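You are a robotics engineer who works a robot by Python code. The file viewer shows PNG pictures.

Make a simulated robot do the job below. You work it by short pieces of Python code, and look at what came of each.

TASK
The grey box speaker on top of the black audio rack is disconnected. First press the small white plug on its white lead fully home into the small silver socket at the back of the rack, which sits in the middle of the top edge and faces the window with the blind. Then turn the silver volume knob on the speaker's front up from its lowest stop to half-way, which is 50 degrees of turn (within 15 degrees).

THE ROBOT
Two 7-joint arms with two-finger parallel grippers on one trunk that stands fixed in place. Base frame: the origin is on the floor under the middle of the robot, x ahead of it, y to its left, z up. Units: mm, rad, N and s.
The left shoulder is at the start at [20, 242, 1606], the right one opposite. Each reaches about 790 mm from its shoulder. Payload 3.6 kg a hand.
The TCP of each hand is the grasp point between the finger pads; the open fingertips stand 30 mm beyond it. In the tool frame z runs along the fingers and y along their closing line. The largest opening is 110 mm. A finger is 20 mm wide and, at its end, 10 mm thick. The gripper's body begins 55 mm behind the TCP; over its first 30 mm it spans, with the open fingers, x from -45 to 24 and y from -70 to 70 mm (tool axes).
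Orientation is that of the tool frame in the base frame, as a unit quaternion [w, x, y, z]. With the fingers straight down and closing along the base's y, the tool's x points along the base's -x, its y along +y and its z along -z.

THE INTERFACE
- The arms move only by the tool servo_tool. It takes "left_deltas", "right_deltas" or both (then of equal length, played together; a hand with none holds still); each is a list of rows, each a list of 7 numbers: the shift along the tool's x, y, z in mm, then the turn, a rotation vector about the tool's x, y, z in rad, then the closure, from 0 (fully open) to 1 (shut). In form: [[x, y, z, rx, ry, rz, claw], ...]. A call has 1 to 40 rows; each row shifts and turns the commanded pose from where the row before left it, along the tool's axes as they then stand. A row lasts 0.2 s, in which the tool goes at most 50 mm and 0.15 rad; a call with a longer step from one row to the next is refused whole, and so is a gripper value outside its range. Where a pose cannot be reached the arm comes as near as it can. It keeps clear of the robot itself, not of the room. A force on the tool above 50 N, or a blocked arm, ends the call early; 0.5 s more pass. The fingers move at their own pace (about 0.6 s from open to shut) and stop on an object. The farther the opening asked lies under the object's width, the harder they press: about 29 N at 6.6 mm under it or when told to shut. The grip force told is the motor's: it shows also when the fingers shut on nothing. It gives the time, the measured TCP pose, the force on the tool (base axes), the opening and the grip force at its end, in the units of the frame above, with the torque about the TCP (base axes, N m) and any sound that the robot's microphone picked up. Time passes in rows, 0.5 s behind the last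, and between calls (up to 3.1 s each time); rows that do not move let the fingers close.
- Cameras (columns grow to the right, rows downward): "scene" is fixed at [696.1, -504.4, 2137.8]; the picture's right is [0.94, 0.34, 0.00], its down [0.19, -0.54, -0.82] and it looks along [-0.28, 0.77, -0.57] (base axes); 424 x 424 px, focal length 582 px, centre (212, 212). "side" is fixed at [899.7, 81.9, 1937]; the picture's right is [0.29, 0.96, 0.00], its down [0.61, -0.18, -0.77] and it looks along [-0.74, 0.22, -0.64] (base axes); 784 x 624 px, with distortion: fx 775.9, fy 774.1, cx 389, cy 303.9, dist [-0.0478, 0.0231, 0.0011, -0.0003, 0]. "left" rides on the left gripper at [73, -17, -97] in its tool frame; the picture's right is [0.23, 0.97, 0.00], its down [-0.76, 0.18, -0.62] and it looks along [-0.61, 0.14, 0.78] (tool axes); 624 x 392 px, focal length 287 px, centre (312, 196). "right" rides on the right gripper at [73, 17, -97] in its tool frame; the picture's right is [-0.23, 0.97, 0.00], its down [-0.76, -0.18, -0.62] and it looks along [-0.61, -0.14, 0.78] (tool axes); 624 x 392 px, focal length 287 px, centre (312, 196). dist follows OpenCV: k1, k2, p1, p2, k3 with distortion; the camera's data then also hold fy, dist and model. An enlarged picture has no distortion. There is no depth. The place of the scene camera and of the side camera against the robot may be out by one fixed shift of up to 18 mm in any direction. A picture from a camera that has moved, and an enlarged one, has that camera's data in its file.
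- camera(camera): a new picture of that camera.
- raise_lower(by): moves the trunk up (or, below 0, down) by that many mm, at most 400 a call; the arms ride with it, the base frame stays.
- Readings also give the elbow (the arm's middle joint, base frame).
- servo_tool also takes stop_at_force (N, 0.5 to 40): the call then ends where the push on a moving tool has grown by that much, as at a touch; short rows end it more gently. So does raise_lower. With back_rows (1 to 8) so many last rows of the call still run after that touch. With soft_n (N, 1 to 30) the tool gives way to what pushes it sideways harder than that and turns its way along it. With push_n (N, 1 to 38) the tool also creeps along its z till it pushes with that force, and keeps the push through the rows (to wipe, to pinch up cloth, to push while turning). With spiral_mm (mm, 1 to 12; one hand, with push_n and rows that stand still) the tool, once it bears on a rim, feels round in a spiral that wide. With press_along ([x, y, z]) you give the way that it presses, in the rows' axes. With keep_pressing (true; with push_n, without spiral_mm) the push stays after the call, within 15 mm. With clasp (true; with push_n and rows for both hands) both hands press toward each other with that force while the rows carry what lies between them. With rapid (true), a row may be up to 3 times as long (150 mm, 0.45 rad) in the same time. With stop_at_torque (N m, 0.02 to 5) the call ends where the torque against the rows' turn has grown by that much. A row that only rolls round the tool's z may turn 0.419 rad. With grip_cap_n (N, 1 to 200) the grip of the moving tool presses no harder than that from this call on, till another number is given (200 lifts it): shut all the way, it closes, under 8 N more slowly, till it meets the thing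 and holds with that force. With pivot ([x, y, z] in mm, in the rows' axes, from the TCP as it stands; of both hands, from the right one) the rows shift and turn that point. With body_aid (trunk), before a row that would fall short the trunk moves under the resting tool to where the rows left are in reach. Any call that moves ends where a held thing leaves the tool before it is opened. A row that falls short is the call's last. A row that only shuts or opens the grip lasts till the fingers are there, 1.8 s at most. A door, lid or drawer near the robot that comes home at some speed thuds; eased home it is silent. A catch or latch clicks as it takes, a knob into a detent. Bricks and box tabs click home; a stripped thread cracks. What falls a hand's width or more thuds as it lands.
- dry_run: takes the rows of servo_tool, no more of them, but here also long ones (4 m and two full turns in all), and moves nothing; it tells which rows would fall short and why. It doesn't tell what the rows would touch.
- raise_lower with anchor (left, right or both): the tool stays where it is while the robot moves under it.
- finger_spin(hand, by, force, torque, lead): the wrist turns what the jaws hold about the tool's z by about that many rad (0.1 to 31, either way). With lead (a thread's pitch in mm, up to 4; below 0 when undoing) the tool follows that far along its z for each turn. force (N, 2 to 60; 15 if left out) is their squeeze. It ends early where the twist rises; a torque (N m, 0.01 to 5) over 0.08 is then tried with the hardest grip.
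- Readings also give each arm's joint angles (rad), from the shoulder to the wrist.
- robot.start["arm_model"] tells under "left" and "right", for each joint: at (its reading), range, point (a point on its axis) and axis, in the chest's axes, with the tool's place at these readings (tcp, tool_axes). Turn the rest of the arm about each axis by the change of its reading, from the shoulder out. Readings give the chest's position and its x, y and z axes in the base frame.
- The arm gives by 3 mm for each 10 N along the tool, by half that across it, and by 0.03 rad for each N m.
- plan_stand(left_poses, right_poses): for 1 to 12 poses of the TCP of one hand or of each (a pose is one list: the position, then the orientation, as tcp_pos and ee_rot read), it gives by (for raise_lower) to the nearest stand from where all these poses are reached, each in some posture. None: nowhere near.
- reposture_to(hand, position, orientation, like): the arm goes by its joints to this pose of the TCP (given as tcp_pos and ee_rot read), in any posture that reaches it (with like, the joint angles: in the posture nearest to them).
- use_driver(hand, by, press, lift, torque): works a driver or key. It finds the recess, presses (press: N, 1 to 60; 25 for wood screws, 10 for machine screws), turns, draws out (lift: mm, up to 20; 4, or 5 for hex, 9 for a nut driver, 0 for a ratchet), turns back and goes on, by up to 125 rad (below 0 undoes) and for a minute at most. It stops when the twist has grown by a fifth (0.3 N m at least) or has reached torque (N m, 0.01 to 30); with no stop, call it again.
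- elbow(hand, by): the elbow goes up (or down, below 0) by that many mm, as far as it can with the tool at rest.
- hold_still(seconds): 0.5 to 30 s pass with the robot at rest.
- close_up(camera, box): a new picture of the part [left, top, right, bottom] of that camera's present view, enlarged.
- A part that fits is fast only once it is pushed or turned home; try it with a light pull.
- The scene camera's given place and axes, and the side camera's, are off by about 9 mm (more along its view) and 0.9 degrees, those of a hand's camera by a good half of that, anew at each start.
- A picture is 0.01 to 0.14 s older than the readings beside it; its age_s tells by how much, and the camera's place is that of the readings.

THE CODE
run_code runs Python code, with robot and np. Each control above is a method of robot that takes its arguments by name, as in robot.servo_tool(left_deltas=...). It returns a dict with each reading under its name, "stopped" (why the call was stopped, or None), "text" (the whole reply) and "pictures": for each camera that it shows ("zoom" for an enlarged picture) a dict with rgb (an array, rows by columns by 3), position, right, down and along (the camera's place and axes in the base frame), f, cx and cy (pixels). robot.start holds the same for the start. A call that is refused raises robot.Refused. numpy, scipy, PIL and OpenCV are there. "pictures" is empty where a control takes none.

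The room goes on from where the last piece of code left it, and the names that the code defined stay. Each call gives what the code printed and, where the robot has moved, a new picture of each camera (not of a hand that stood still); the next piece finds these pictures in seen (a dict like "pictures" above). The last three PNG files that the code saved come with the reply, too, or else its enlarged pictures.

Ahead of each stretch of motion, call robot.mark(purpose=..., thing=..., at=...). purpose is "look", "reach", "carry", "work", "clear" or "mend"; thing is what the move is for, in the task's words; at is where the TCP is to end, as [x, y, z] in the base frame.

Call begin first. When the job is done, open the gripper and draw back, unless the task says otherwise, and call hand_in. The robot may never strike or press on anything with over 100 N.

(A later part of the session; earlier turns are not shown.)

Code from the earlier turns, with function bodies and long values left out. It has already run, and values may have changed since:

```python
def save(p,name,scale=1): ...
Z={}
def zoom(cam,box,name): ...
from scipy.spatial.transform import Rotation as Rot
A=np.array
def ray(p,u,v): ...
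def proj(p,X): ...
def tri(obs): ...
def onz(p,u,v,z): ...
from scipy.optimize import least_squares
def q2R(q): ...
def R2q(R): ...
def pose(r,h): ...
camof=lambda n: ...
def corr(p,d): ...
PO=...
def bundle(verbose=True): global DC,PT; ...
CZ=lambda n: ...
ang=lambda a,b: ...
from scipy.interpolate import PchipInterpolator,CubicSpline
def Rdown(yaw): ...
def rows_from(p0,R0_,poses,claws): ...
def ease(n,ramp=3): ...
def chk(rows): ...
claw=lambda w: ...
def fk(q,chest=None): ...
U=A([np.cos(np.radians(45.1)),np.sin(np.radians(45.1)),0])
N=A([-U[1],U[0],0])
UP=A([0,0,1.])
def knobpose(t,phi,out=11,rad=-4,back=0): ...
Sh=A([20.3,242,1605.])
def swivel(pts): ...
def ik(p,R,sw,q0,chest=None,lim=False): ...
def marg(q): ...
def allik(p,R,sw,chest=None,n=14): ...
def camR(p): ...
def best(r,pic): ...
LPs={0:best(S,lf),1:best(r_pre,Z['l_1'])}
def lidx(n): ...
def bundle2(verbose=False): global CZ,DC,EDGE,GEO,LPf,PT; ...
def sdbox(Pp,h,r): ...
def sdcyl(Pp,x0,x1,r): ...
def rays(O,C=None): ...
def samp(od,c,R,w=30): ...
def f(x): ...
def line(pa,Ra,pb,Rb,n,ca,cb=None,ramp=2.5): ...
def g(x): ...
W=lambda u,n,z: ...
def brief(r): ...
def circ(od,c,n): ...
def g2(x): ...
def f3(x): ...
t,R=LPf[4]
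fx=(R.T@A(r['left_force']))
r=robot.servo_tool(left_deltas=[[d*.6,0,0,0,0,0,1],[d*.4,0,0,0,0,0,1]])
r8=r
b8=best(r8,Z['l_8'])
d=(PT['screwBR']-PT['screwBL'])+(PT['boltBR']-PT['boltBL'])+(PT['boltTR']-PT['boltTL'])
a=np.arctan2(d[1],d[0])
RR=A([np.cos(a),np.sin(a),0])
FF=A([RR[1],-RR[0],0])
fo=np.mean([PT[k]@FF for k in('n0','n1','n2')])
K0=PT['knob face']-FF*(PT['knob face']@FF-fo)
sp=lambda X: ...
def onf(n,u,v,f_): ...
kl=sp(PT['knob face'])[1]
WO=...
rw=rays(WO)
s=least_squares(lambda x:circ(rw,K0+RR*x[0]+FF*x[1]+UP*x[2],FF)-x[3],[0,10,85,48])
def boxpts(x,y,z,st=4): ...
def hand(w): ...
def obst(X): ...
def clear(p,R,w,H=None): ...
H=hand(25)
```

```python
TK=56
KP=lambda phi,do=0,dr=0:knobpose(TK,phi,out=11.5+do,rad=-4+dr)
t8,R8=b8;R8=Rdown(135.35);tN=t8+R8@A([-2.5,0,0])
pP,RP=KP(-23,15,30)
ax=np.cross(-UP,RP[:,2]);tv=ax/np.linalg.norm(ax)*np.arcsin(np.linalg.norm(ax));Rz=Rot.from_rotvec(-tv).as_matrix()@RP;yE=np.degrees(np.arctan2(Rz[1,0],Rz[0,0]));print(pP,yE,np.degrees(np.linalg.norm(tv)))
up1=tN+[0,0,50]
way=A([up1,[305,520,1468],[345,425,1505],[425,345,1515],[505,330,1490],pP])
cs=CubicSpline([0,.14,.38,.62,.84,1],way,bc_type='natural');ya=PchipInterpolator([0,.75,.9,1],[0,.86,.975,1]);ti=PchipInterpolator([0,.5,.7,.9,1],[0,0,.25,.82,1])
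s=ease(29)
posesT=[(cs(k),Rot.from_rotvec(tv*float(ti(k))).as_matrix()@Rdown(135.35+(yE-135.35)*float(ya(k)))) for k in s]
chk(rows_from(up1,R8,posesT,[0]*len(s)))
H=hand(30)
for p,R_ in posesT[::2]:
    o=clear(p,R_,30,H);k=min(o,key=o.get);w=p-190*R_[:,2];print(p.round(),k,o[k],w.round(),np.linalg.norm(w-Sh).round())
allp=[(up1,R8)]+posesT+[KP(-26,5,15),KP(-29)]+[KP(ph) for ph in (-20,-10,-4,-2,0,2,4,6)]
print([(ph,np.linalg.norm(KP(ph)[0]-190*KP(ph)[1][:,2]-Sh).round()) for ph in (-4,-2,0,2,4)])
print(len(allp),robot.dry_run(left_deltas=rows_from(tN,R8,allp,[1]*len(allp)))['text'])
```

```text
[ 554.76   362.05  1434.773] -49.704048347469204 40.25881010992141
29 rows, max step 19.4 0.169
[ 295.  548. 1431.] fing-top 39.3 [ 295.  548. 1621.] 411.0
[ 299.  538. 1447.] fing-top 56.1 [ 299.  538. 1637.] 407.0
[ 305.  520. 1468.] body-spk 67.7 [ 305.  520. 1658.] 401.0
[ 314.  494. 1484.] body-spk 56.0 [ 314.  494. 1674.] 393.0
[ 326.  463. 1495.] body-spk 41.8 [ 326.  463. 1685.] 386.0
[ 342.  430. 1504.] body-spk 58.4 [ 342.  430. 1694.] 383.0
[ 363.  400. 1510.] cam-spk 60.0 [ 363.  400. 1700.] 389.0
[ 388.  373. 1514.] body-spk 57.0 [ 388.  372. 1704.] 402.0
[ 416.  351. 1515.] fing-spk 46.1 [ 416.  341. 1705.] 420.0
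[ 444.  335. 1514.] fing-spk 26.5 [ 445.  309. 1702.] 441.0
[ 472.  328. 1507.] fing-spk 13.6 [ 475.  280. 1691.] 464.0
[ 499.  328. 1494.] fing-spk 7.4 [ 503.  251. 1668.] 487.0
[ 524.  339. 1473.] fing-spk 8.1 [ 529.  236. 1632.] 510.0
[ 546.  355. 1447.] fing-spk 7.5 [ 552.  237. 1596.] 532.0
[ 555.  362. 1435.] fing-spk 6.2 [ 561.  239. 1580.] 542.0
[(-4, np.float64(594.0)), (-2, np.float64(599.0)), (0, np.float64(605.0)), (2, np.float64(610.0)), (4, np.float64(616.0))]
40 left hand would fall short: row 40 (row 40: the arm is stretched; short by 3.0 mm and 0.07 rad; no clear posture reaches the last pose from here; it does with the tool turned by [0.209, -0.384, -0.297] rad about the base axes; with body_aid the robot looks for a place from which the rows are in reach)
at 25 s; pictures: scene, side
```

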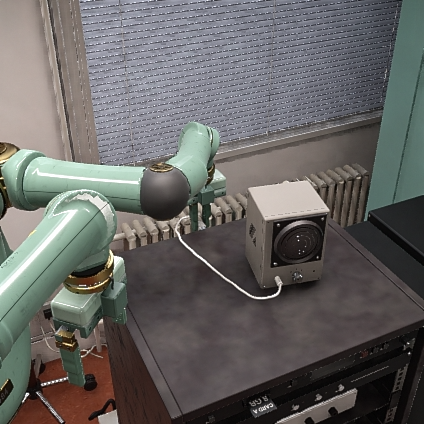

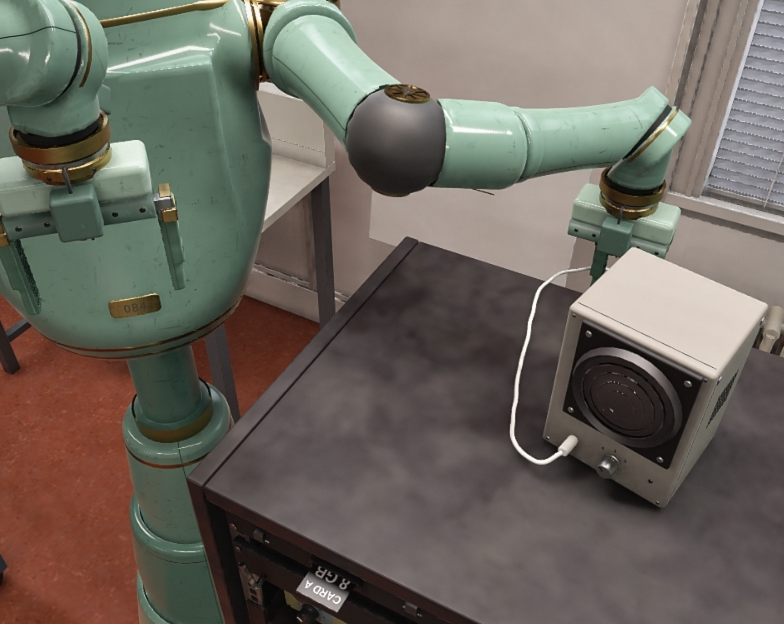

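```python
pP,RP=KP(-19,24,22)
ax=np.cross(-UP,RP[:,2]);tv=ax/np.linalg.norm(ax)*np.arcsin(np.linalg.norm(ax));Rz=Rot.from_rotvec(-tv).as_matrix()@RP;yE=np.degrees(np.arctan2(Rz[1,0],Rz[0,0]))
wP=pP-190*RP[:,2];print(pP,wP)
way=A([up1+[0,0,190],[303,528,1662],[345,425,1695],[432,322,1700],[525,255,1655],wP])
cs=CubicSpline([0,.11,.34,.6,.83,1],way,bc_type=((1,A([0,-60,420.])),'natural'));ya=PchipInterpolator([0,.75,.9,1],[0,.84,.965,1]);ti=PchipInterpolator([0,.5,.7,.85,1],[0,0,.15,.48,1])
s=ease(30);s=np.r_[0,s];w_=np.diff(s);w_[:3]=w_[5];s=np.cumsum(w_)/w_.sum()
posesT=[]
for k in s:
    R_=Rot.from_rotvec(tv*float(ti(k))).as_matrix()@Rdown(135.35+(yE-135.35)*float(ya(k)));posesT.append((cs(k)+190*R_[:,2],R_))
lift=[(tN+[0,0,h],R8) for h in (6,18,34,50)]
rowsT=rows_from(tN,R8,lift+posesT,[claw(28)]*10+[claw(23)]*(len(posesT)-6));chk(rowsT)
q=A(r8['left_joint angles'])
for p,R_ in posesT[1::2]+[KP(-24,10,12),KP(-29),KP(-16),KP(-3)]:
    o=clear(p,R_,23,hand(23));k=min(o,key=o.get);w=p-190*R_[:,2]
    bs=[]
    for sw in (-110,-125,-133,-140):
        qq,e=ik(p,R_,sw,q);bs.append((round(marg(qq)[0],2),sw,qq))
    m,sw,q=max(bs,key=lambda b:b[0]);print(p.round(),k,o[k],w.round(),m,sw,q.round(2))
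allp=[(up1,R8)]+posesT+[KP(-24,10,12),KP(-29)]+[KP(ph) for ph in (-20,-10,-3,-15,-28)]
print(len(allp),robot.dry_run(left_deltas=rows_from(tN,R8,allp,[1]*len(allp)))['text'])
```

```text
[ 564.639  357.757 1428.481] [ 579.858  240.767 1577.417]
34 rows, max step 18.9 0.152
[ 298.  539. 1457.] fing-top 65.9 [ 298.  539. 1647.] 0.48 -140 [2.28 0.08 2.07 1.85 0.59 1.13 0.23]
[ 307.  518. 1481.] body-spk 67.2 [ 307.  518. 1671.] 0.41 -140 [ 2.33  0.01  2.07  1.87  0.53  1.17 -0.01]
[ 318.  488. 1494.] body-spk 53.3 [ 318.  488. 1684.] 0.32 -140 [ 2.37 -0.08  2.11  1.91  0.51  1.19 -0.22]
[ 331.  455. 1501.] body-spk 41.1 [ 331.  455. 1691.] 0.23 -140 [ 2.4  -0.17  2.16  1.95  0.5   1.2  -0.41]
[ 347.  421. 1505.] body-spk 54.3 [ 347.  421. 1695.] 0.16 -140 [ 2.43 -0.24  2.24  1.96  0.49  1.21 -0.57]
[ 367.  391. 1509.] cam-spk 59.2 [ 367.  391. 1699.] 0.1 -140 [ 2.45 -0.3   2.31  1.94  0.47  1.22 -0.72]
[ 390.  363. 1512.] cam-spk 61.7 [ 390.  363. 1702.] 0.06 -140 [ 2.46 -0.34  2.38  1.88  0.45  1.25 -0.86]
[ 415.  339. 1512.] body-spk 50.8 [ 415.  337. 1702.] 0.04 -140 [ 2.44 -0.36  2.43  1.81  0.43  1.26 -0.98]
[ 442.  321. 1508.] body-spk 37.4 [ 443.  312. 1698.] 0.02 -140 [ 2.41 -0.38  2.48  1.71  0.39  1.26 -1.08]
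[ 470.  307. 1500.] body-spk 32.0 [ 472.  289. 1689.] 0.02 -140 [ 2.35 -0.39  2.51  1.59  0.33  1.26 -1.17]
[ 496.  302. 1488.] body-spk 29.7 [ 501.  269. 1675.] 0.02 -140 [ 2.27 -0.38  2.53  1.46  0.24  1.25 -1.25]
[ 520.  309. 1471.] fing-spk 34.0 [ 527.  254. 1653.] 0.03 -140 [ 2.17 -0.37  2.53  1.32  0.12  1.24 -1.32]
[ 541.  325. 1451.] fing-spk 30.5 [ 551.  246. 1623.] 0.04 -140 [ 2.06 -0.35  2.52  1.18 -0.04  1.25 -1.34]
[ 558.  348. 1434.] fing-lead 10.6 [ 571.  242. 1591.] 0.06 -140 [ 1.94 -0.31  2.5   1.03 -0.24  1.28 -1.3 ]
[ 565.  358. 1428.] fing-lead 13.8 [ 580.  241. 1577.] 0.07 -133 [ 1.84 -0.33  2.38  0.95 -0.2   1.33 -1.34]
[ 557.  370. 1418.] fing-lead 9.1 [ 562.  246. 1562.] 0.06 -140 [ 1.9  -0.32  2.51  1.09 -0.32  1.13 -1.12]
[ 555.  380. 1406.] fing-spk 3.2 [ 549.  249. 1544.] 0.05 -140 [ 1.9  -0.34  2.52  1.17 -0.35  0.98 -0.96]
[ 558.  382. 1408.] fing-spk 3.2 [ 580.  270. 1559.] 0.13 -133 [ 1.8  -0.27  2.36  0.93 -0.17  1.31 -1.4 ]
[ 562.  385. 1409.] fing-spk 3.2 [ 614.  291. 1566.] 0.29 -125 [ 1.64 -0.11  2.19  0.49 -0.17  1.83 -1.77]
38 every row is in reach
at 25 s; pictures: scene, side
```

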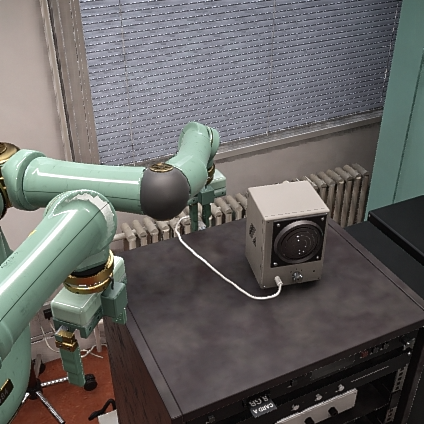

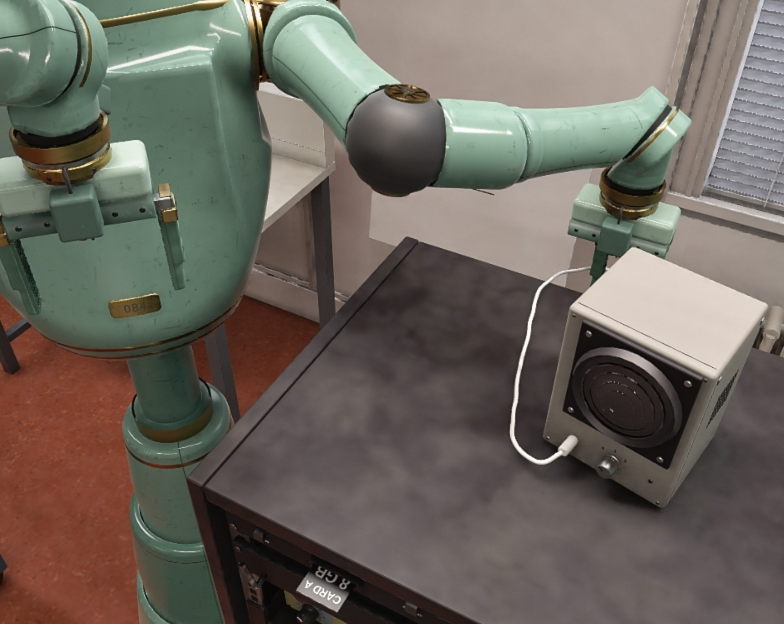

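```python
pP,RP=KP(-17,22,22)
ax=np.cross(-UP,RP[:,2]);tv=ax/np.linalg.norm(ax)*np.arcsin(np.linalg.norm(ax));Rz=Rot.from_rotvec(-tv).as_matrix()@RP;yE=np.degrees(np.arctan2(Rz[1,0],Rz[0,0]))
wP=pP-190*RP[:,2];print(pP,wP)
way=A([up1+[0,0,190],[305,530,1680],[365,440,1760],[470,338,1772],[560,268,1690],wP])
ch=np.r_[0,np.cumsum(np.linalg.norm(np.diff(way,axis=0),axis=1))];print(ch)
cs=CubicSpline(ch/ch[-1],way,bc_type=((1,A([0,-40,520.])),'natural'));ya=PchipInterpolator([0,.75,.9,1],[0,.84,.965,1]);ti=PchipInterpolator([0,.5,.7,.85,1],[0,0,.2,.55,1])
s=ease(30);s=np.r_[0,s];w_=np.diff(s);w_[:3]=w_[5];s=np.cumsum(w_)/w_.sum()
posesT=[]
for k in s:
    R_=Rot.from_rotvec(tv*float(ti(k))).as_matrix()@Rdown(135.35+(yE-135.35)*float(ya(k)));posesT.append((cs(k)+190*R_[:,2],R_))
rowsT=rows_from(tN,R8,lift+posesT,[claw(28)]*10+[claw(23)]*(len(posesT)-6));chk(rowsT)
q=A(r8['left_joint angles'])
for p,R_ in posesT[1::2]+[KP(-22,10,12),KP(-28),KP(-3)]:
    o=clear(p,R_,23,hand(23));k=min(o,key=o.get);w=p-190*R_[:,2]
    bs=[]
    for sw in (-110,-125,-133,-140):
        qq,e=ik(p,R_,sw,q);bs.append((round(marg(qq)[0],2),sw,qq))
    m,sw,q=max(bs,key=lambda b:b[0]);print(p.round(),k,o[k],w.round(),m,sw,q.round(2))
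allp=[(up1,R8)]+posesT+[KP(-22,10,12),KP(-28)]+[KP(ph) for ph in (-20,-10,-3,-15,-28)]
print(len(allp),robot.dry_run(left_deltas=rows_from(tN,R8,allp,[1]*len(allp)))['text'])
```

```text
[ 564.736  360.21  1428.944] [ 584.332  246.081 1579.578]
[  0.     65.974 200.51  347.388 487.83  603.006]
34 rows, max step 22.3 0.153
[ 299.  540. 1467.] fing-top 76.1 [ 299.  540. 1657.] 0.48 -140 [2.3  0.08 2.05 1.84 0.56 1.16 0.24]
[ 311.  521. 1505.] body-spk 72.1 [ 311.  521. 1695.] 0.39 -140 [ 2.36 -0.01  2.04  1.83  0.46  1.25  0.01]
[ 327.  495. 1535.] body-spk 72.1 [ 327.  495. 1725.] 0.31 -140 [ 2.42 -0.09  2.07  1.82  0.38  1.32 -0.2 ]
[ 347.  464. 1557.] fing-spk 52.5 [ 347.  464. 1747.] 0.24 -140 [ 2.46 -0.16  2.12  1.8   0.32  1.39 -0.38]
[ 371.  433. 1573.] fing-spk 47.0 [ 371.  433. 1763.] 0.18 -140 [ 2.49 -0.22  2.18  1.75  0.27  1.45 -0.53]
[ 399.  402. 1584.] fing-spk 49.2 [ 399.  402. 1774.] 0.14 -140 [ 2.5  -0.26  2.25  1.68  0.24  1.5  -0.68]
[ 429.  373. 1588.] fing-spk 43.7 [ 429.  373. 1778.] 0.12 -140 [ 2.48 -0.28  2.32  1.59  0.22  1.54 -0.81]
[ 461.  348. 1585.] fing-spk 29.1 [ 461.  345. 1775.] 0.12 -140 [ 2.44 -0.29  2.38  1.48  0.2   1.56 -0.94]
[ 491.  331. 1572.] fing-spk 19.8 [ 493.  319. 1762.] 0.11 -140 [ 2.37 -0.29  2.43  1.36  0.16  1.55 -1.05]
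[ 519.  320. 1551.] fing-spk 28.3 [ 523.  296. 1740.] 0.11 -140 [ 2.28 -0.29  2.46  1.23  0.12  1.53 -1.15]
[ 541.  318. 1525.] fing-spk 35.5 [ 548.  277. 1711.] 0.09 -140 [ 2.18 -0.28  2.48  1.12  0.05  1.5  -1.25]
[ 555.  325. 1496.] fing-spk 37.7 [ 566.  263. 1676.] 0.08 -133 [ 2.05 -0.32  2.37  1.03  0.07  1.49 -1.42]
[ 562.  338. 1466.] fing-spk 31.4 [ 576.  254. 1636.] 0.08 -133 [ 1.96 -0.32  2.37  0.98 -0.03  1.43 -1.45]
[ 564.  353. 1439.] fing-lead 18.0 [ 582.  248. 1597.] 0.09 -133 [ 1.87 -0.31  2.37  0.93 -0.14  1.39 -1.42]
[ 565.  360. 1429.] fing-lead 14.3 [ 584.  246. 1580.] 0.09 -133 [ 1.83 -0.31  2.37  0.91 -0.2   1.38 -1.39]
[ 558.  370. 1418.] fing-lead 9.6 [ 567.  249. 1564.] 0.06 -140 [ 1.89 -0.3   2.5   1.05 -0.32  1.18 -1.18]
[ 555.  380. 1406.] fing-spk 3.2 [ 551.  251. 1545.] 0.05 -140 [ 1.9  -0.33  2.52  1.16 -0.34  1.   -0.99]
[ 562.  385. 1409.] fing-spk 3.2 [ 614.  291. 1566.] 0.29 -125 [ 1.64 -0.11  2.19  0.49 -0.17  1.83 -1.77]
38 every row is in reach
at 25 s; pictures: scene, side
```

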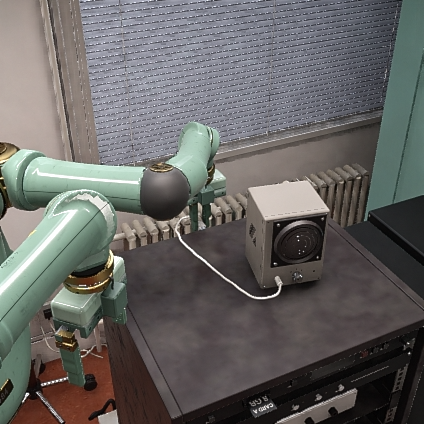

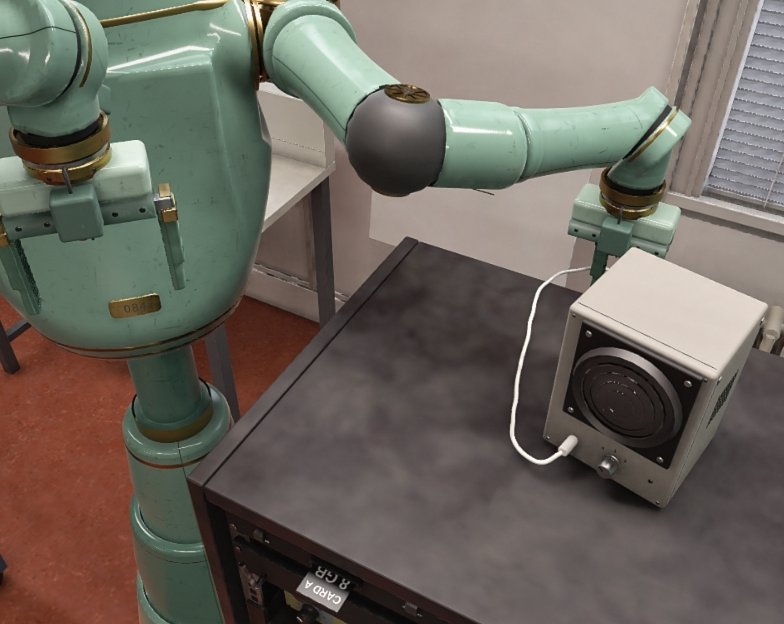

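```python
robot.mark(purpose='clear',thing='small white plug',at=[float(v) for v in up1.round()])
c=claw(28)
rows=[[-2.2,0,0,0,0,0,1],[-1.8,0,0,0,0,0,1],[0,0,0,0,0,0,c]]+[[0,0,-d,0,0,0,c] for d in (4,11,15,13,7)]
r=robot.servo_tool(left_deltas=rows);brief(r);r9=r
Z['l_9']=robot.camera(camera='left')['pictures']['left'];b9=best(r9,Z['l_9']);print(b9[0],up1)
zoom('left',[252,80,372,190],'l9_sock');save(Z['l9_sock'],'l9_sock.png',2)
zoom('scene',[175,190,225,240],'c9_plug');save(Z['c9_plug'],'c9_plug.png',2)
```

```text
{'stopped': None, 'clock': 26.9, 'left_tcp_pos': [292.3, 549.5, 1429.2], 'left_ee_rot': [0.001, 0.38, 0.925, 0.002], 'left_force': [-0.1, -0.3, -0.4], 'left_ft_torque': [0.01, -0.01, -0.03], 'left_width': 27.7, 'left_finger_force': 0.1, 'left_joint angles': [1.737, -0.017, 1.676, 1.841, 0.916, 1.719, 0.031], 'left_elbow': [329.9, 267.0, 1653.0], "left joints allow a turn about the tool's z of": [4.712, -3.665]}
[]
[ 292.304  549.503 1428.402] [ 293.99   549.104 1427.82 ]
l9_sock (392, 624, 3) {'f': 1024.0, 'cx': 312.0, 'cy': 413.4}
c9_plug (424, 424, 3) {'f': 4939.3, 'cx': 313.8, 'cy': 186.6}
at 27 s; pictures: scene, left, side, l9_sock.png, c9_plug.png
```

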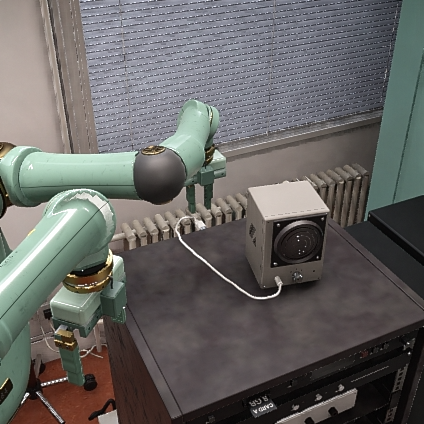

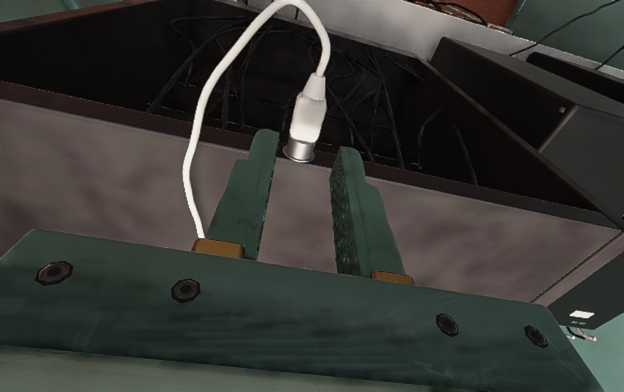

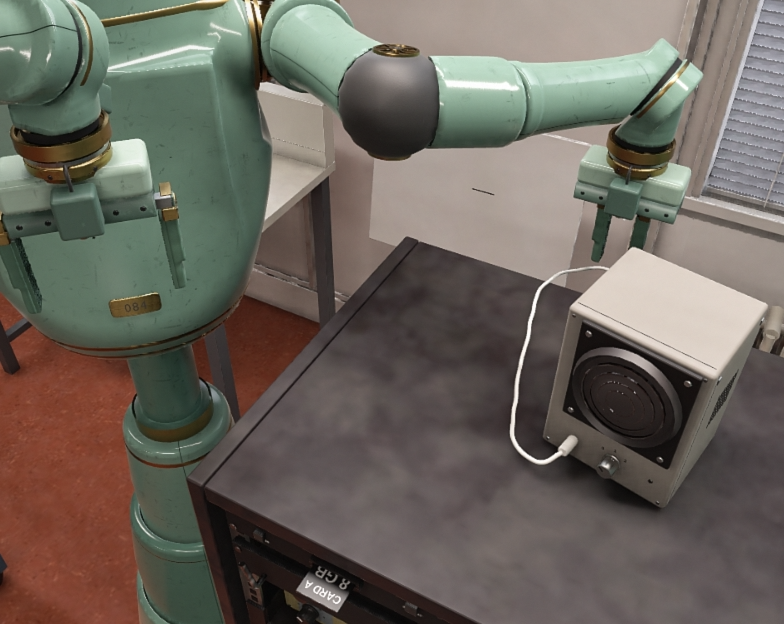

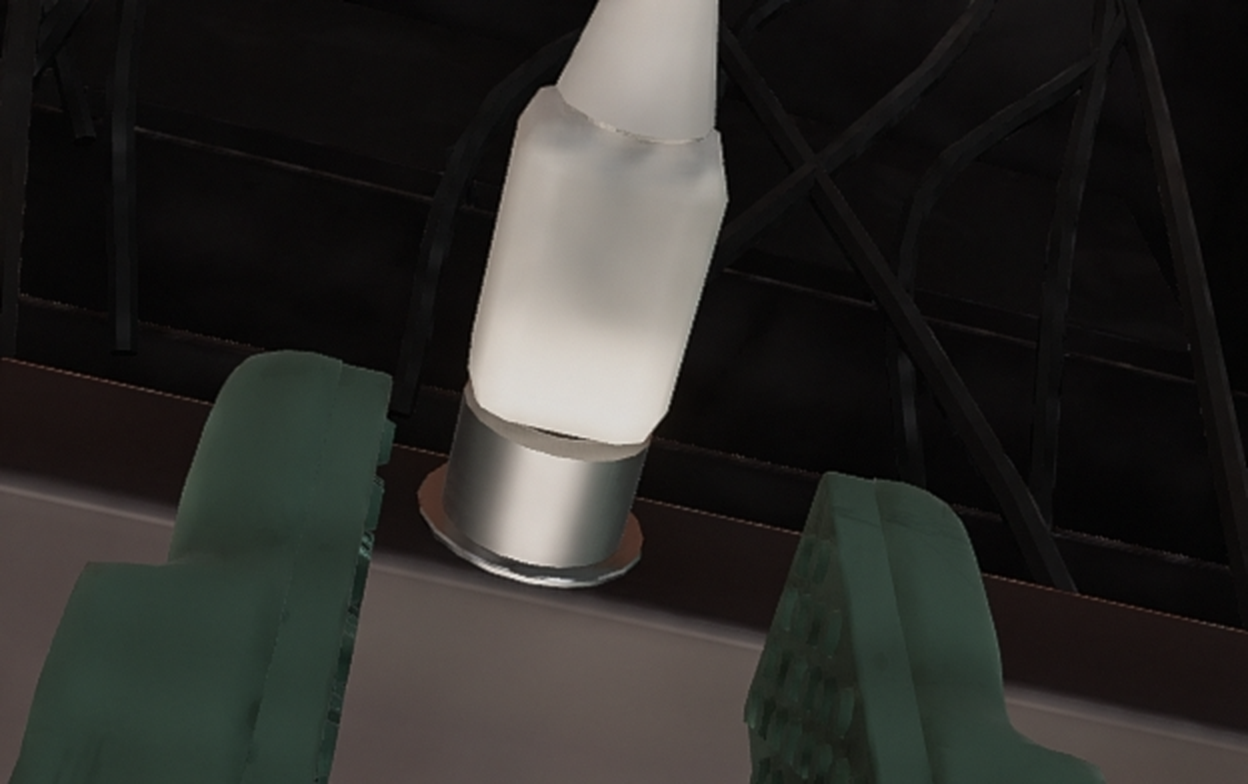

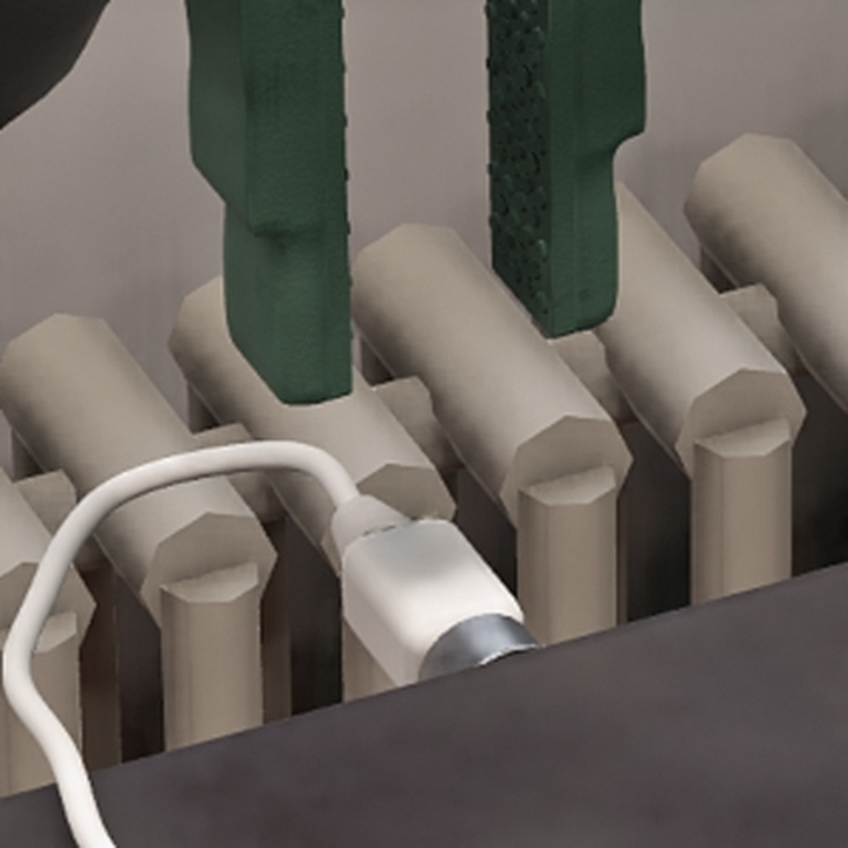

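```python
t9,R9=b9
way=A([t9+[0,0,190],[305,530,1682],[365,440,1767],[470,336,1784],[562,266,1696],wP])
ch=np.r_[0,np.cumsum(np.linalg.norm(np.diff(way,axis=0),axis=1))]
cs=CubicSpline(ch/ch[-1],way,bc_type='natural');ya=PchipInterpolator([0,.75,.9,1],[0,.82,.96,1])
s=ease(30);posesT=[]
for k in s:
    R_=Rot.from_rotvec(tv*float(ti(k))).as_matrix()@Rdown(135.35+(yE-135.35)*float(ya(k)));posesT.append((cs(k)+190*R_[:,2],R_))
rowsT=rows_from(t9,R9,posesT,[claw(28)]*8+[claw(23)]*22);chk(rowsT)
H=hand(24);print([min(clear(p,R_,24,H).values()) for p,R_ in posesT])
dr=robot.dry_run(left_deltas=rowsT)['text'];print(dr)
if dr.startswith('every'):
    robot.mark(purpose='reach',thing='silver volume knob',at=[float(v) for v in KP(-28)[0].round()])
    r=robot.servo_tool(left_deltas=rowsT);brief(r);r10=r
    Z['l_10']=robot.camera(camera='left')['pictures']['left'];LPs[10]=best(r10,Z['l_10']);print(LPs[10][0],pP,Rot.from_matrix(RP.T@LPs[10][1]).as_rotvec())
    zoom('left',[210,90,410,230],'l10_knob');save(Z['l10_knob'],'l10_knob.png',2)
    zoom('scene',[260,230,345,315],'c10_knob');save(Z['c10_knob'],'c10_knob.png',2)
    zoom('side',[530,380,690,510],'s10_knob')
```

```text
30 rows, max step 23.7 0.142
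[42.3, 54.8, 74.3, 87.4, 75.9, 70.8, 72.9, 63.3, 51.6, 45.7, 48.6, 51.5, 53.5, 54.2, 51.2, 44.4, 35.9, 30.4, 28.5, 32.3, 36.8, 37.9, 40.3, 40.4, 38.3, 33.7, 27.0, 18.8, 14.2, 13.8]
every row is in reach
{'stopped': None, 'clock': 33.3, 'left_tcp_pos': [564.3, 360.7, 1429.4], 'left_ee_rot': [-0.261, 0.853, -0.412, -0.188], 'left_force': [-0.8, -0.3, -0.5], 'left_ft_torque': [0.02, 0.0, -0.01], 'left_width': 22.9, 'left_finger_force': 0.1, 'left_joint angles': [1.768, -0.363, 2.166, 0.918, 0.0, 1.408, -1.497], 'left_elbow': [318.6, 152.0, 1650.0], "left joints allow a turn about the tool's z of": [1.571, -4.538]}
[]
[ 564.32   359.484 1429.239] [ 564.736  360.21  1428.944] [-0.001 -0.     0.   ]
l10_knob (392, 624, 3) {'f': 804.6, 'cx': 317.6, 'cy': 296.8}
c10_knob (424, 424, 3) {'f': 2905.5, 'cx': -239.4, 'cy': -89.8}
s10_knob (630, 784, 3) {'f': 3703.7, 'cx': -670.7, 'cy': -364.5}
at 33 s; pictures: scene, left, side, l10_knob.png, c10_knob.png, s10_knob.png
```

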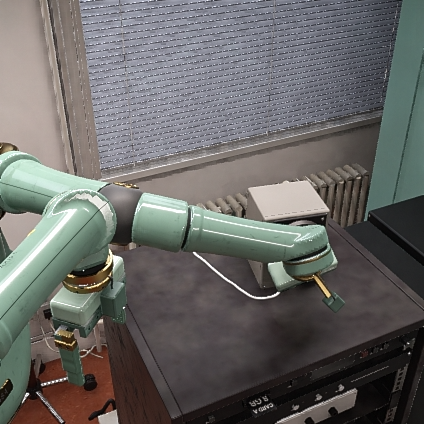

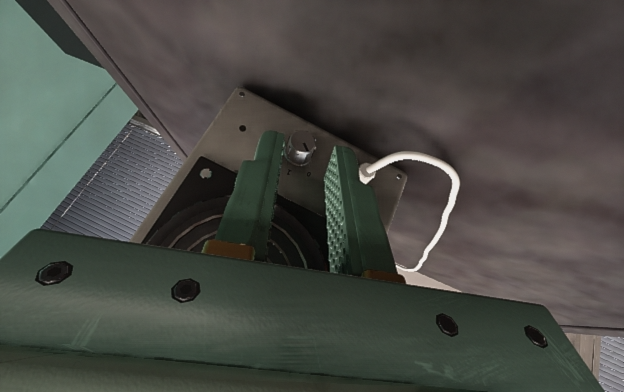

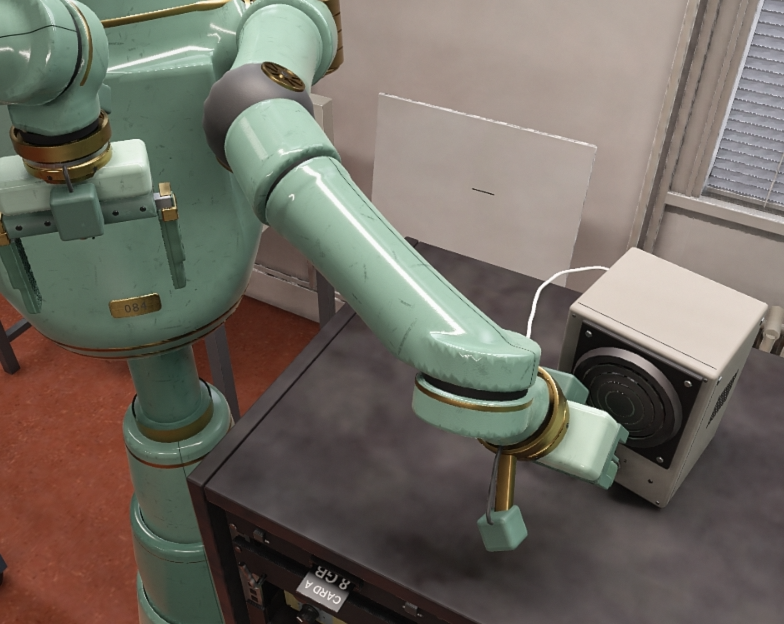

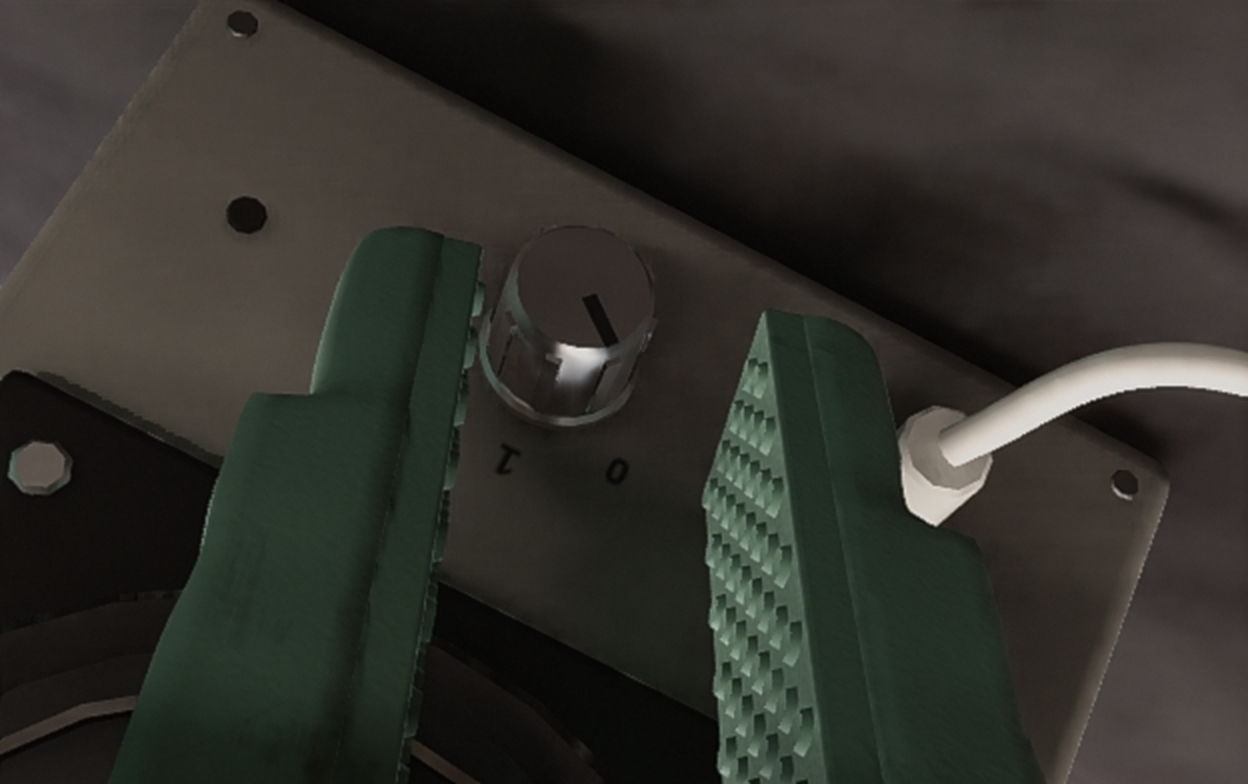

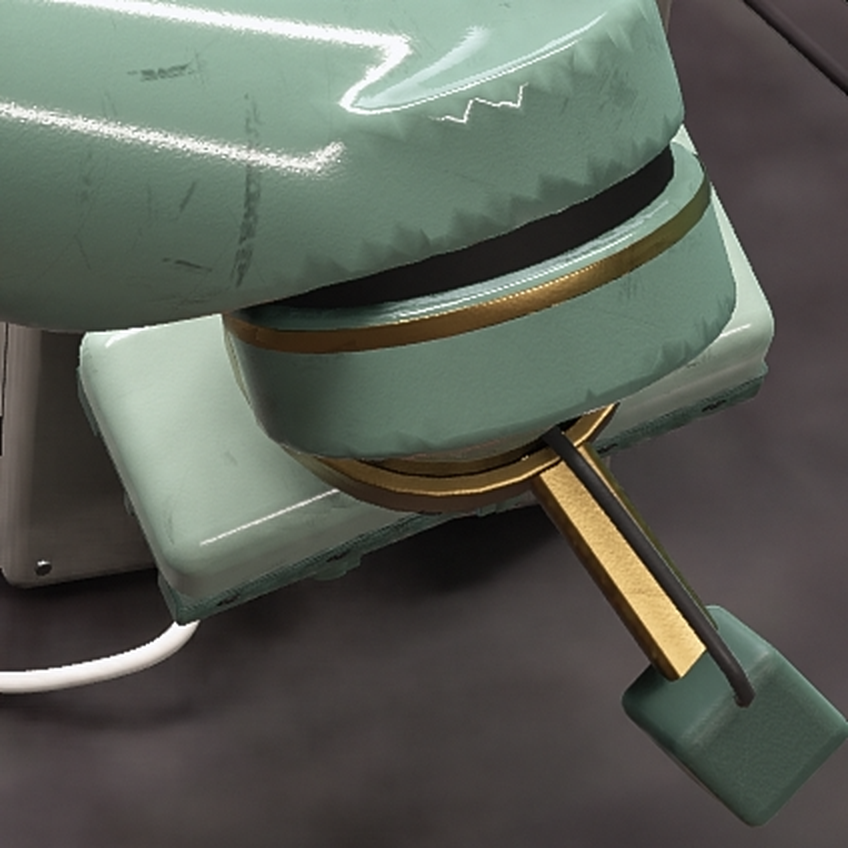

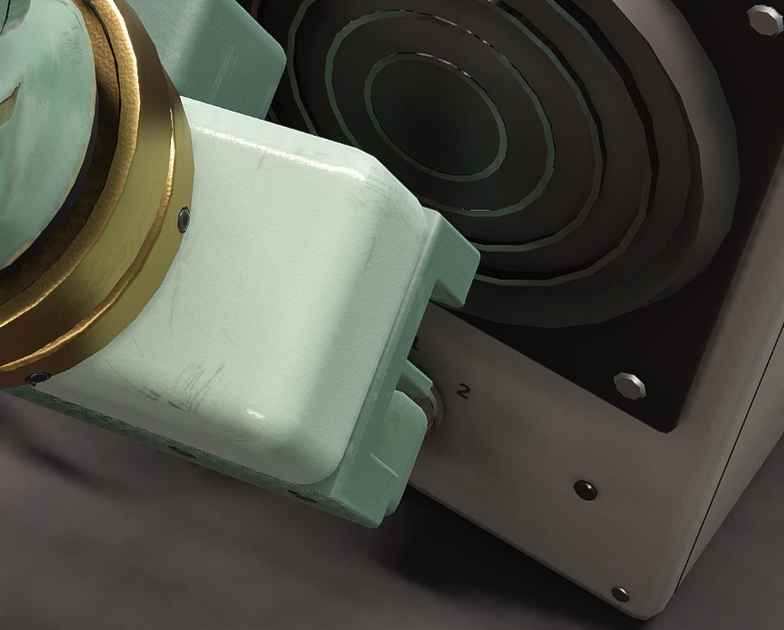

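```python
for k,(u,v) in {'knob face':(585,287),'led':(246,215),'screwBR':(242,23),'screwBL':(1125,483),'boltBR':(40,467),'n0':(617,471),'n1':(508,460),'lead exit':(950,449)}.items():
    print(k,(proj(corr(Z['l_10'],DC['left']),PT[k])-proj(Z['l_10'],sum(ray(Z['l10_knob'],u/2,v/2)))).round(1),end=' ')
    PO[k].append(('l10_knob',u/2,v/2))
print();bundle2()
d=(PT['screwBR']-PT['screwBL'])+(PT['boltBR']-PT['boltBL'])+(PT['boltTR']-PT['boltTL']);a=np.arctan2(d[1],d[0]);print(np.degrees(a))
RR=A([np.cos(a),np.sin(a),0]);FF=A([RR[1],-RR[0],0])
fo=np.mean([PT[k]@FF for k in('n0','n1','n2')]);K0=PT['knob face']-FF*(PT['knob face']@FF-fo);print('K0',K0,sp(PT['knob face']),sp(PT['lead exit']))
def markang(n,a_,b_):
    d=onf(n,*b_,16.3)-onf(n,*a_,16.3);return np.degrees(np.arctan2(d@RR,d[2]))
print('mark',markang('l10_knob',(589/2,297/2),(612/2,344/2)))
t10,R10=LPf[10]
s=ease(8);posesA=[KP(-17-11*k,22*(1-k)**.85,22*(1-k)**1.15) for k in np.minimum(s,1)]
rowsA=rows_from(t10,R10,posesA,[claw(23)]*8);chk(rowsA)
print([sorted(clear(p,R_,23,hand(23)).items(),key=lambda kv:kv[1])[:2] for p,R_ in posesA])
print(robot.dry_run(left_deltas=rowsA)['text'])
```

```text
knob face [-0.6 -0.5] led [-0.3 -0.1] screwBR [0.1 0.6] screwBL [-1.5  0. ] boltBR [-0.  -0.8] n0 [-0.8 -0.6] n1 [-1.  -0.7] lead exit [-2.1 -1.1] 
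F r_f2 [-0.3 -0.6] | rackFLo c_corner [0.3 0.8] | rackFLo s_corner [-0.1 -0.7] | E s_spk 0.7 | E c_plug -0.6 | 
cost 42.91374933876001 [   2.365    8.952    3.388    9.671   29.985   23.279   25.177   45.931  -63.866  154.835 1361.222   45.05 ]
scene [  4.774 -12.744  21.757  13.889   1.069   5.466]
side [  7.925   0.257 -12.027 -10.485   4.494  -5.887]
left [ 2.275 -0.245  4.528  6.664  5.66  -7.63 ]
right [-3.893 -5.552 -5.454 -5.817  9.807 -1.288]
0 [ 312.846  476.389 1620.415] [ 0.1    0.144 -0.71 ]
1 [ 320.809  411.847 1443.852] [ 0.142  0.503 -0.108]
2 [ 321.828  414.436 1396.399] [ 0.647 -0.365  0.31 ]
3 [ 267.42   569.614 1392.404] [-0.38  -0.225  0.14 ]
4 [ 283.201  560.388 1376.364] [ 0.318 -0.126 -0.882]
5 [ 291.18   551.862 1377.721] [-0.444 -0.079  0.807]
10 [ 564.303  359.659 1428.795] [-0.016  0.175 -0.443]
33.106007942551315
K0 [ 547.884  408.996 1388.492] [-0.  16.4  0. ] [-39.9  19.7  -0.8]
mark -50.22972310286387
8 rows, max step 5.8 0.036
[[('fing-lead', 14.0), ('fing-spk', 16.3)], [('fing-lead', 12.5), ('fing-spk', 15.8)], [('fing-lead', 10.1), ('fing-spk', 15.1)], [('fing-lead', 9.5), ('fing-spk', 14.0)], [('fing-lead', 8.1), ('fing-spk', 11.4)], [('fing-lead', 7.0), ('fing-spk', 7.5)], [('fing-lead', 4.6), ('fing-spk', 4.7)], [('fing-spk', 3.2), ('fing-lead', 3.7)]]
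every row is in reach
at 33 s; pictures: scene, side
```

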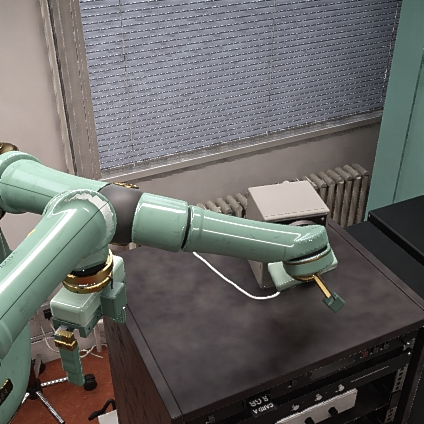

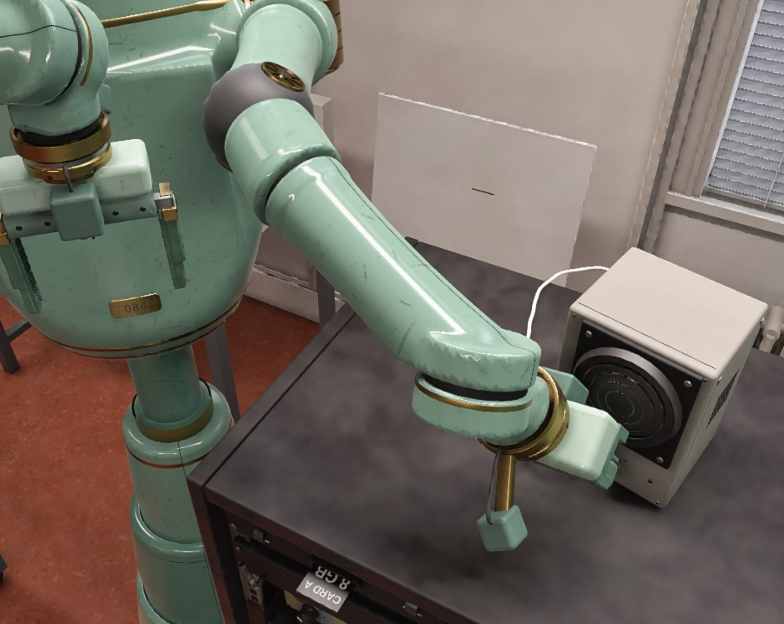

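```python
r=robot.servo_tool(left_deltas=rowsA,stop_at_force=6);brief(r);r11=r
Z['l_11']=robot.camera(camera='left')['pictures']['left'];LPs[11]=best(r11,Z['l_11']);pk,Rk=KP(-28);print(LPs[11][0],Rk.T@(LPs[11][0]-pk),Rot.from_matrix(Rk.T@LPs[11][1]).as_rotvec())
zoom('left',[205,90,425,240],'l11_knob');save(Z['l11_knob'],'l11_knob.png',2)
zoom('side',[520,350,690,510],'s11_knob')
```

```text
{'stopped': None, 'clock': 35.4, 'left_tcp_pos': [555.5, 381.1, 1406.8], 'left_ee_rot': [-0.34, 0.849, -0.38, -0.139], 'left_force': [-0.3, -0.6, 0.3], 'left_ft_torque': [0.01, -0.03, 0.01], 'left_width': 22.9, 'left_finger_force': 0.2, 'left_joint angles': [1.817, -0.412, 2.304, 1.155, -0.065, 1.005, -1.154], 'left_elbow': [309.6, 139.9, 1659.2], "left joints allow a turn about the tool's z of": [1.92, -4.189]}
[]
[ 555.661  380.891 1406.605] [ 0.005 -0.701  0.877] [ 0.004 -0.001  0.001]
l11_knob (392, 624, 3) {'f': 750.9, 'cx': 304.2, 'cy': 277.0}
s11_knob (630, 784, 3) {'f': 3014.9, 'cx': -453.4, 'cy': -179.6}
at 35 s; pictures: scene, left, side, l11_knob.png, s11_knob.png
```

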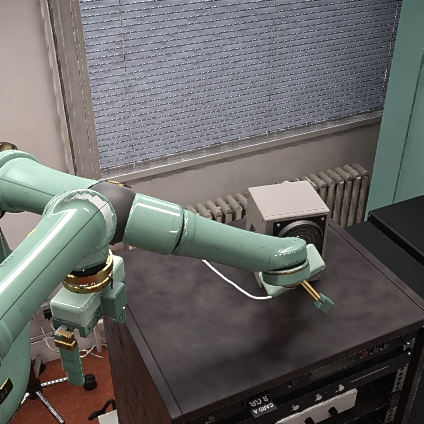

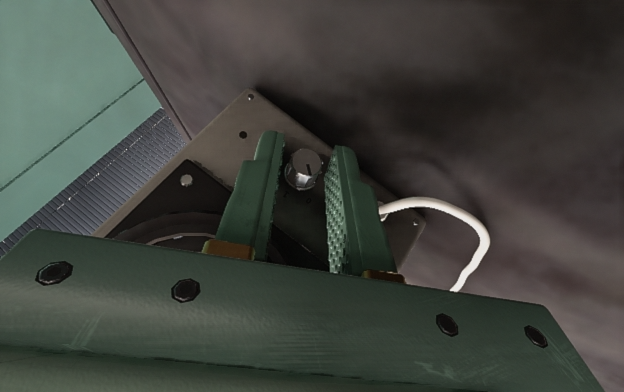

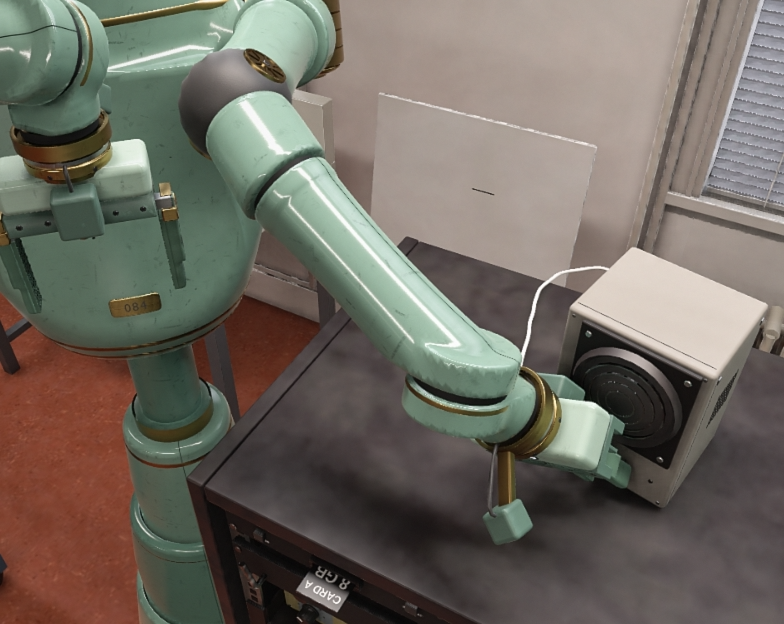

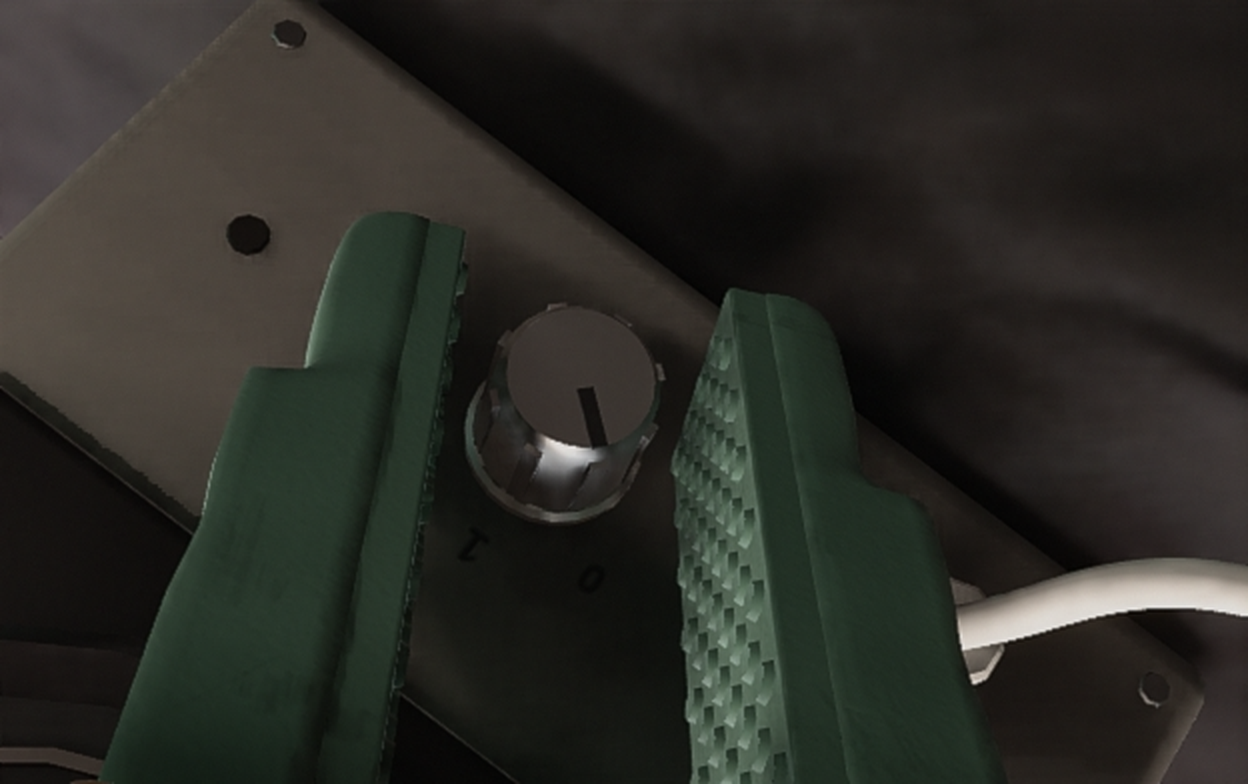

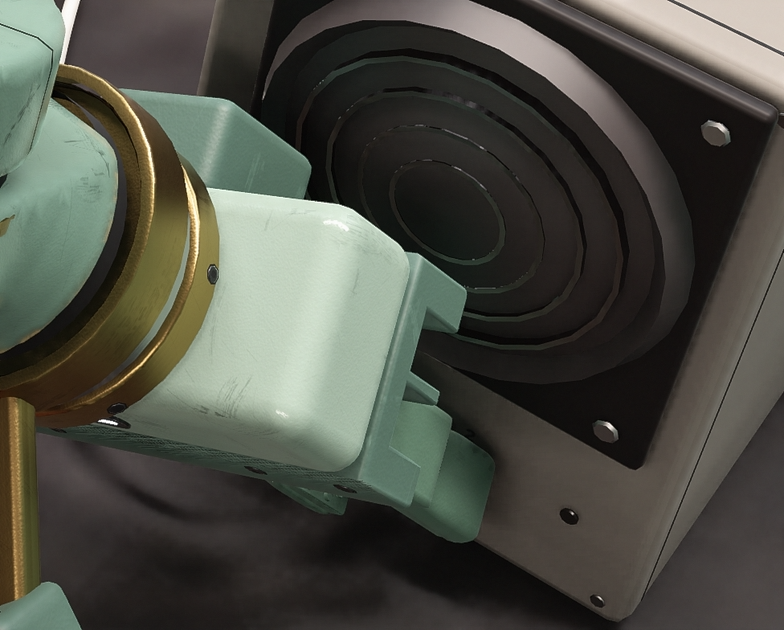

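```python
def handpose(n,pts,prior):
    # pose of the left hand from known speaker points in its camera
    def cam(x):
        t_=prior[0]+x[:3];R_=Rot.from_rotvec(x[3:]*.001).as_matrix()@prior[1]
        return CZ(n,(t_,R_)),t_,R_
    def f_(x):
        c=cam(x)[0];o=[(proj(c,PT[k])-A(uv)/2)*((PT[k]-c['position'])@c['along'])/c['f']/.25 for k,uv in pts.items()]
        return np.r_[np.concatenate(o),x[:3]/.7,x[3:]/2]
    s_=least_squares(f_,np.zeros(6));print('res',np.abs(s_.fun).max().round(1),s_.x);return cam(s_.x)
def mark(c,a_,b_):
    X=[]
    for u,v in (a_,b_):
        o,d=ray(c,u/2,v/2);X.append(o+d*((K0+FF*16.4-o)@FF)/(d@FF))
    d=X[1]-X[0];return np.degrees(np.arctan2(d@RR,d[2]))
c11,t11,R11=handpose('l11_knob',{'knob face':(582,377),'led':(248,234),'screwBR':(289,34),'screwBL':(1154,688),'n0':(591,579),'n1':(473,545)},LPs[11])
print('mark',mark(c11,(585,388),(600,446)))
print('knob base/face in tool',R11.T@(K0-t11),R11.T@(PT['knob face']-t11),'err',Rk.T@(t11-pk))
print(sorted(clear(t11,R11,15,hand(15)).items(),key=lambda kv:kv[1])[:3])
def turn(t_,R_,deg):
    Q=Rot.from_rotvec(-FF*np.radians(deg)).as_matrix();return K0+Q@(t_-K0),Q@R_
print(turn(pk,Rk,25)[0],KP(-3)[0])
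```

```text
res 1.4 [ 0.408 -0.959 -0.067 -0.28   0.3   -0.102]
mark -50.00771332429469
knob base/face in tool [-12.593   0.628  32.839] [ 1.017  0.584 23.648] err [ 0.842 -0.509  0.281]
[('fing-spk', 3.7), ('fing-lead', 8.1), ('fing-top', 9.9)]
[ 562.413  384.714 1409.335] [ 562.413  384.714 1409.335]
at 35 s; pictures: none, as the robot has not moved
```

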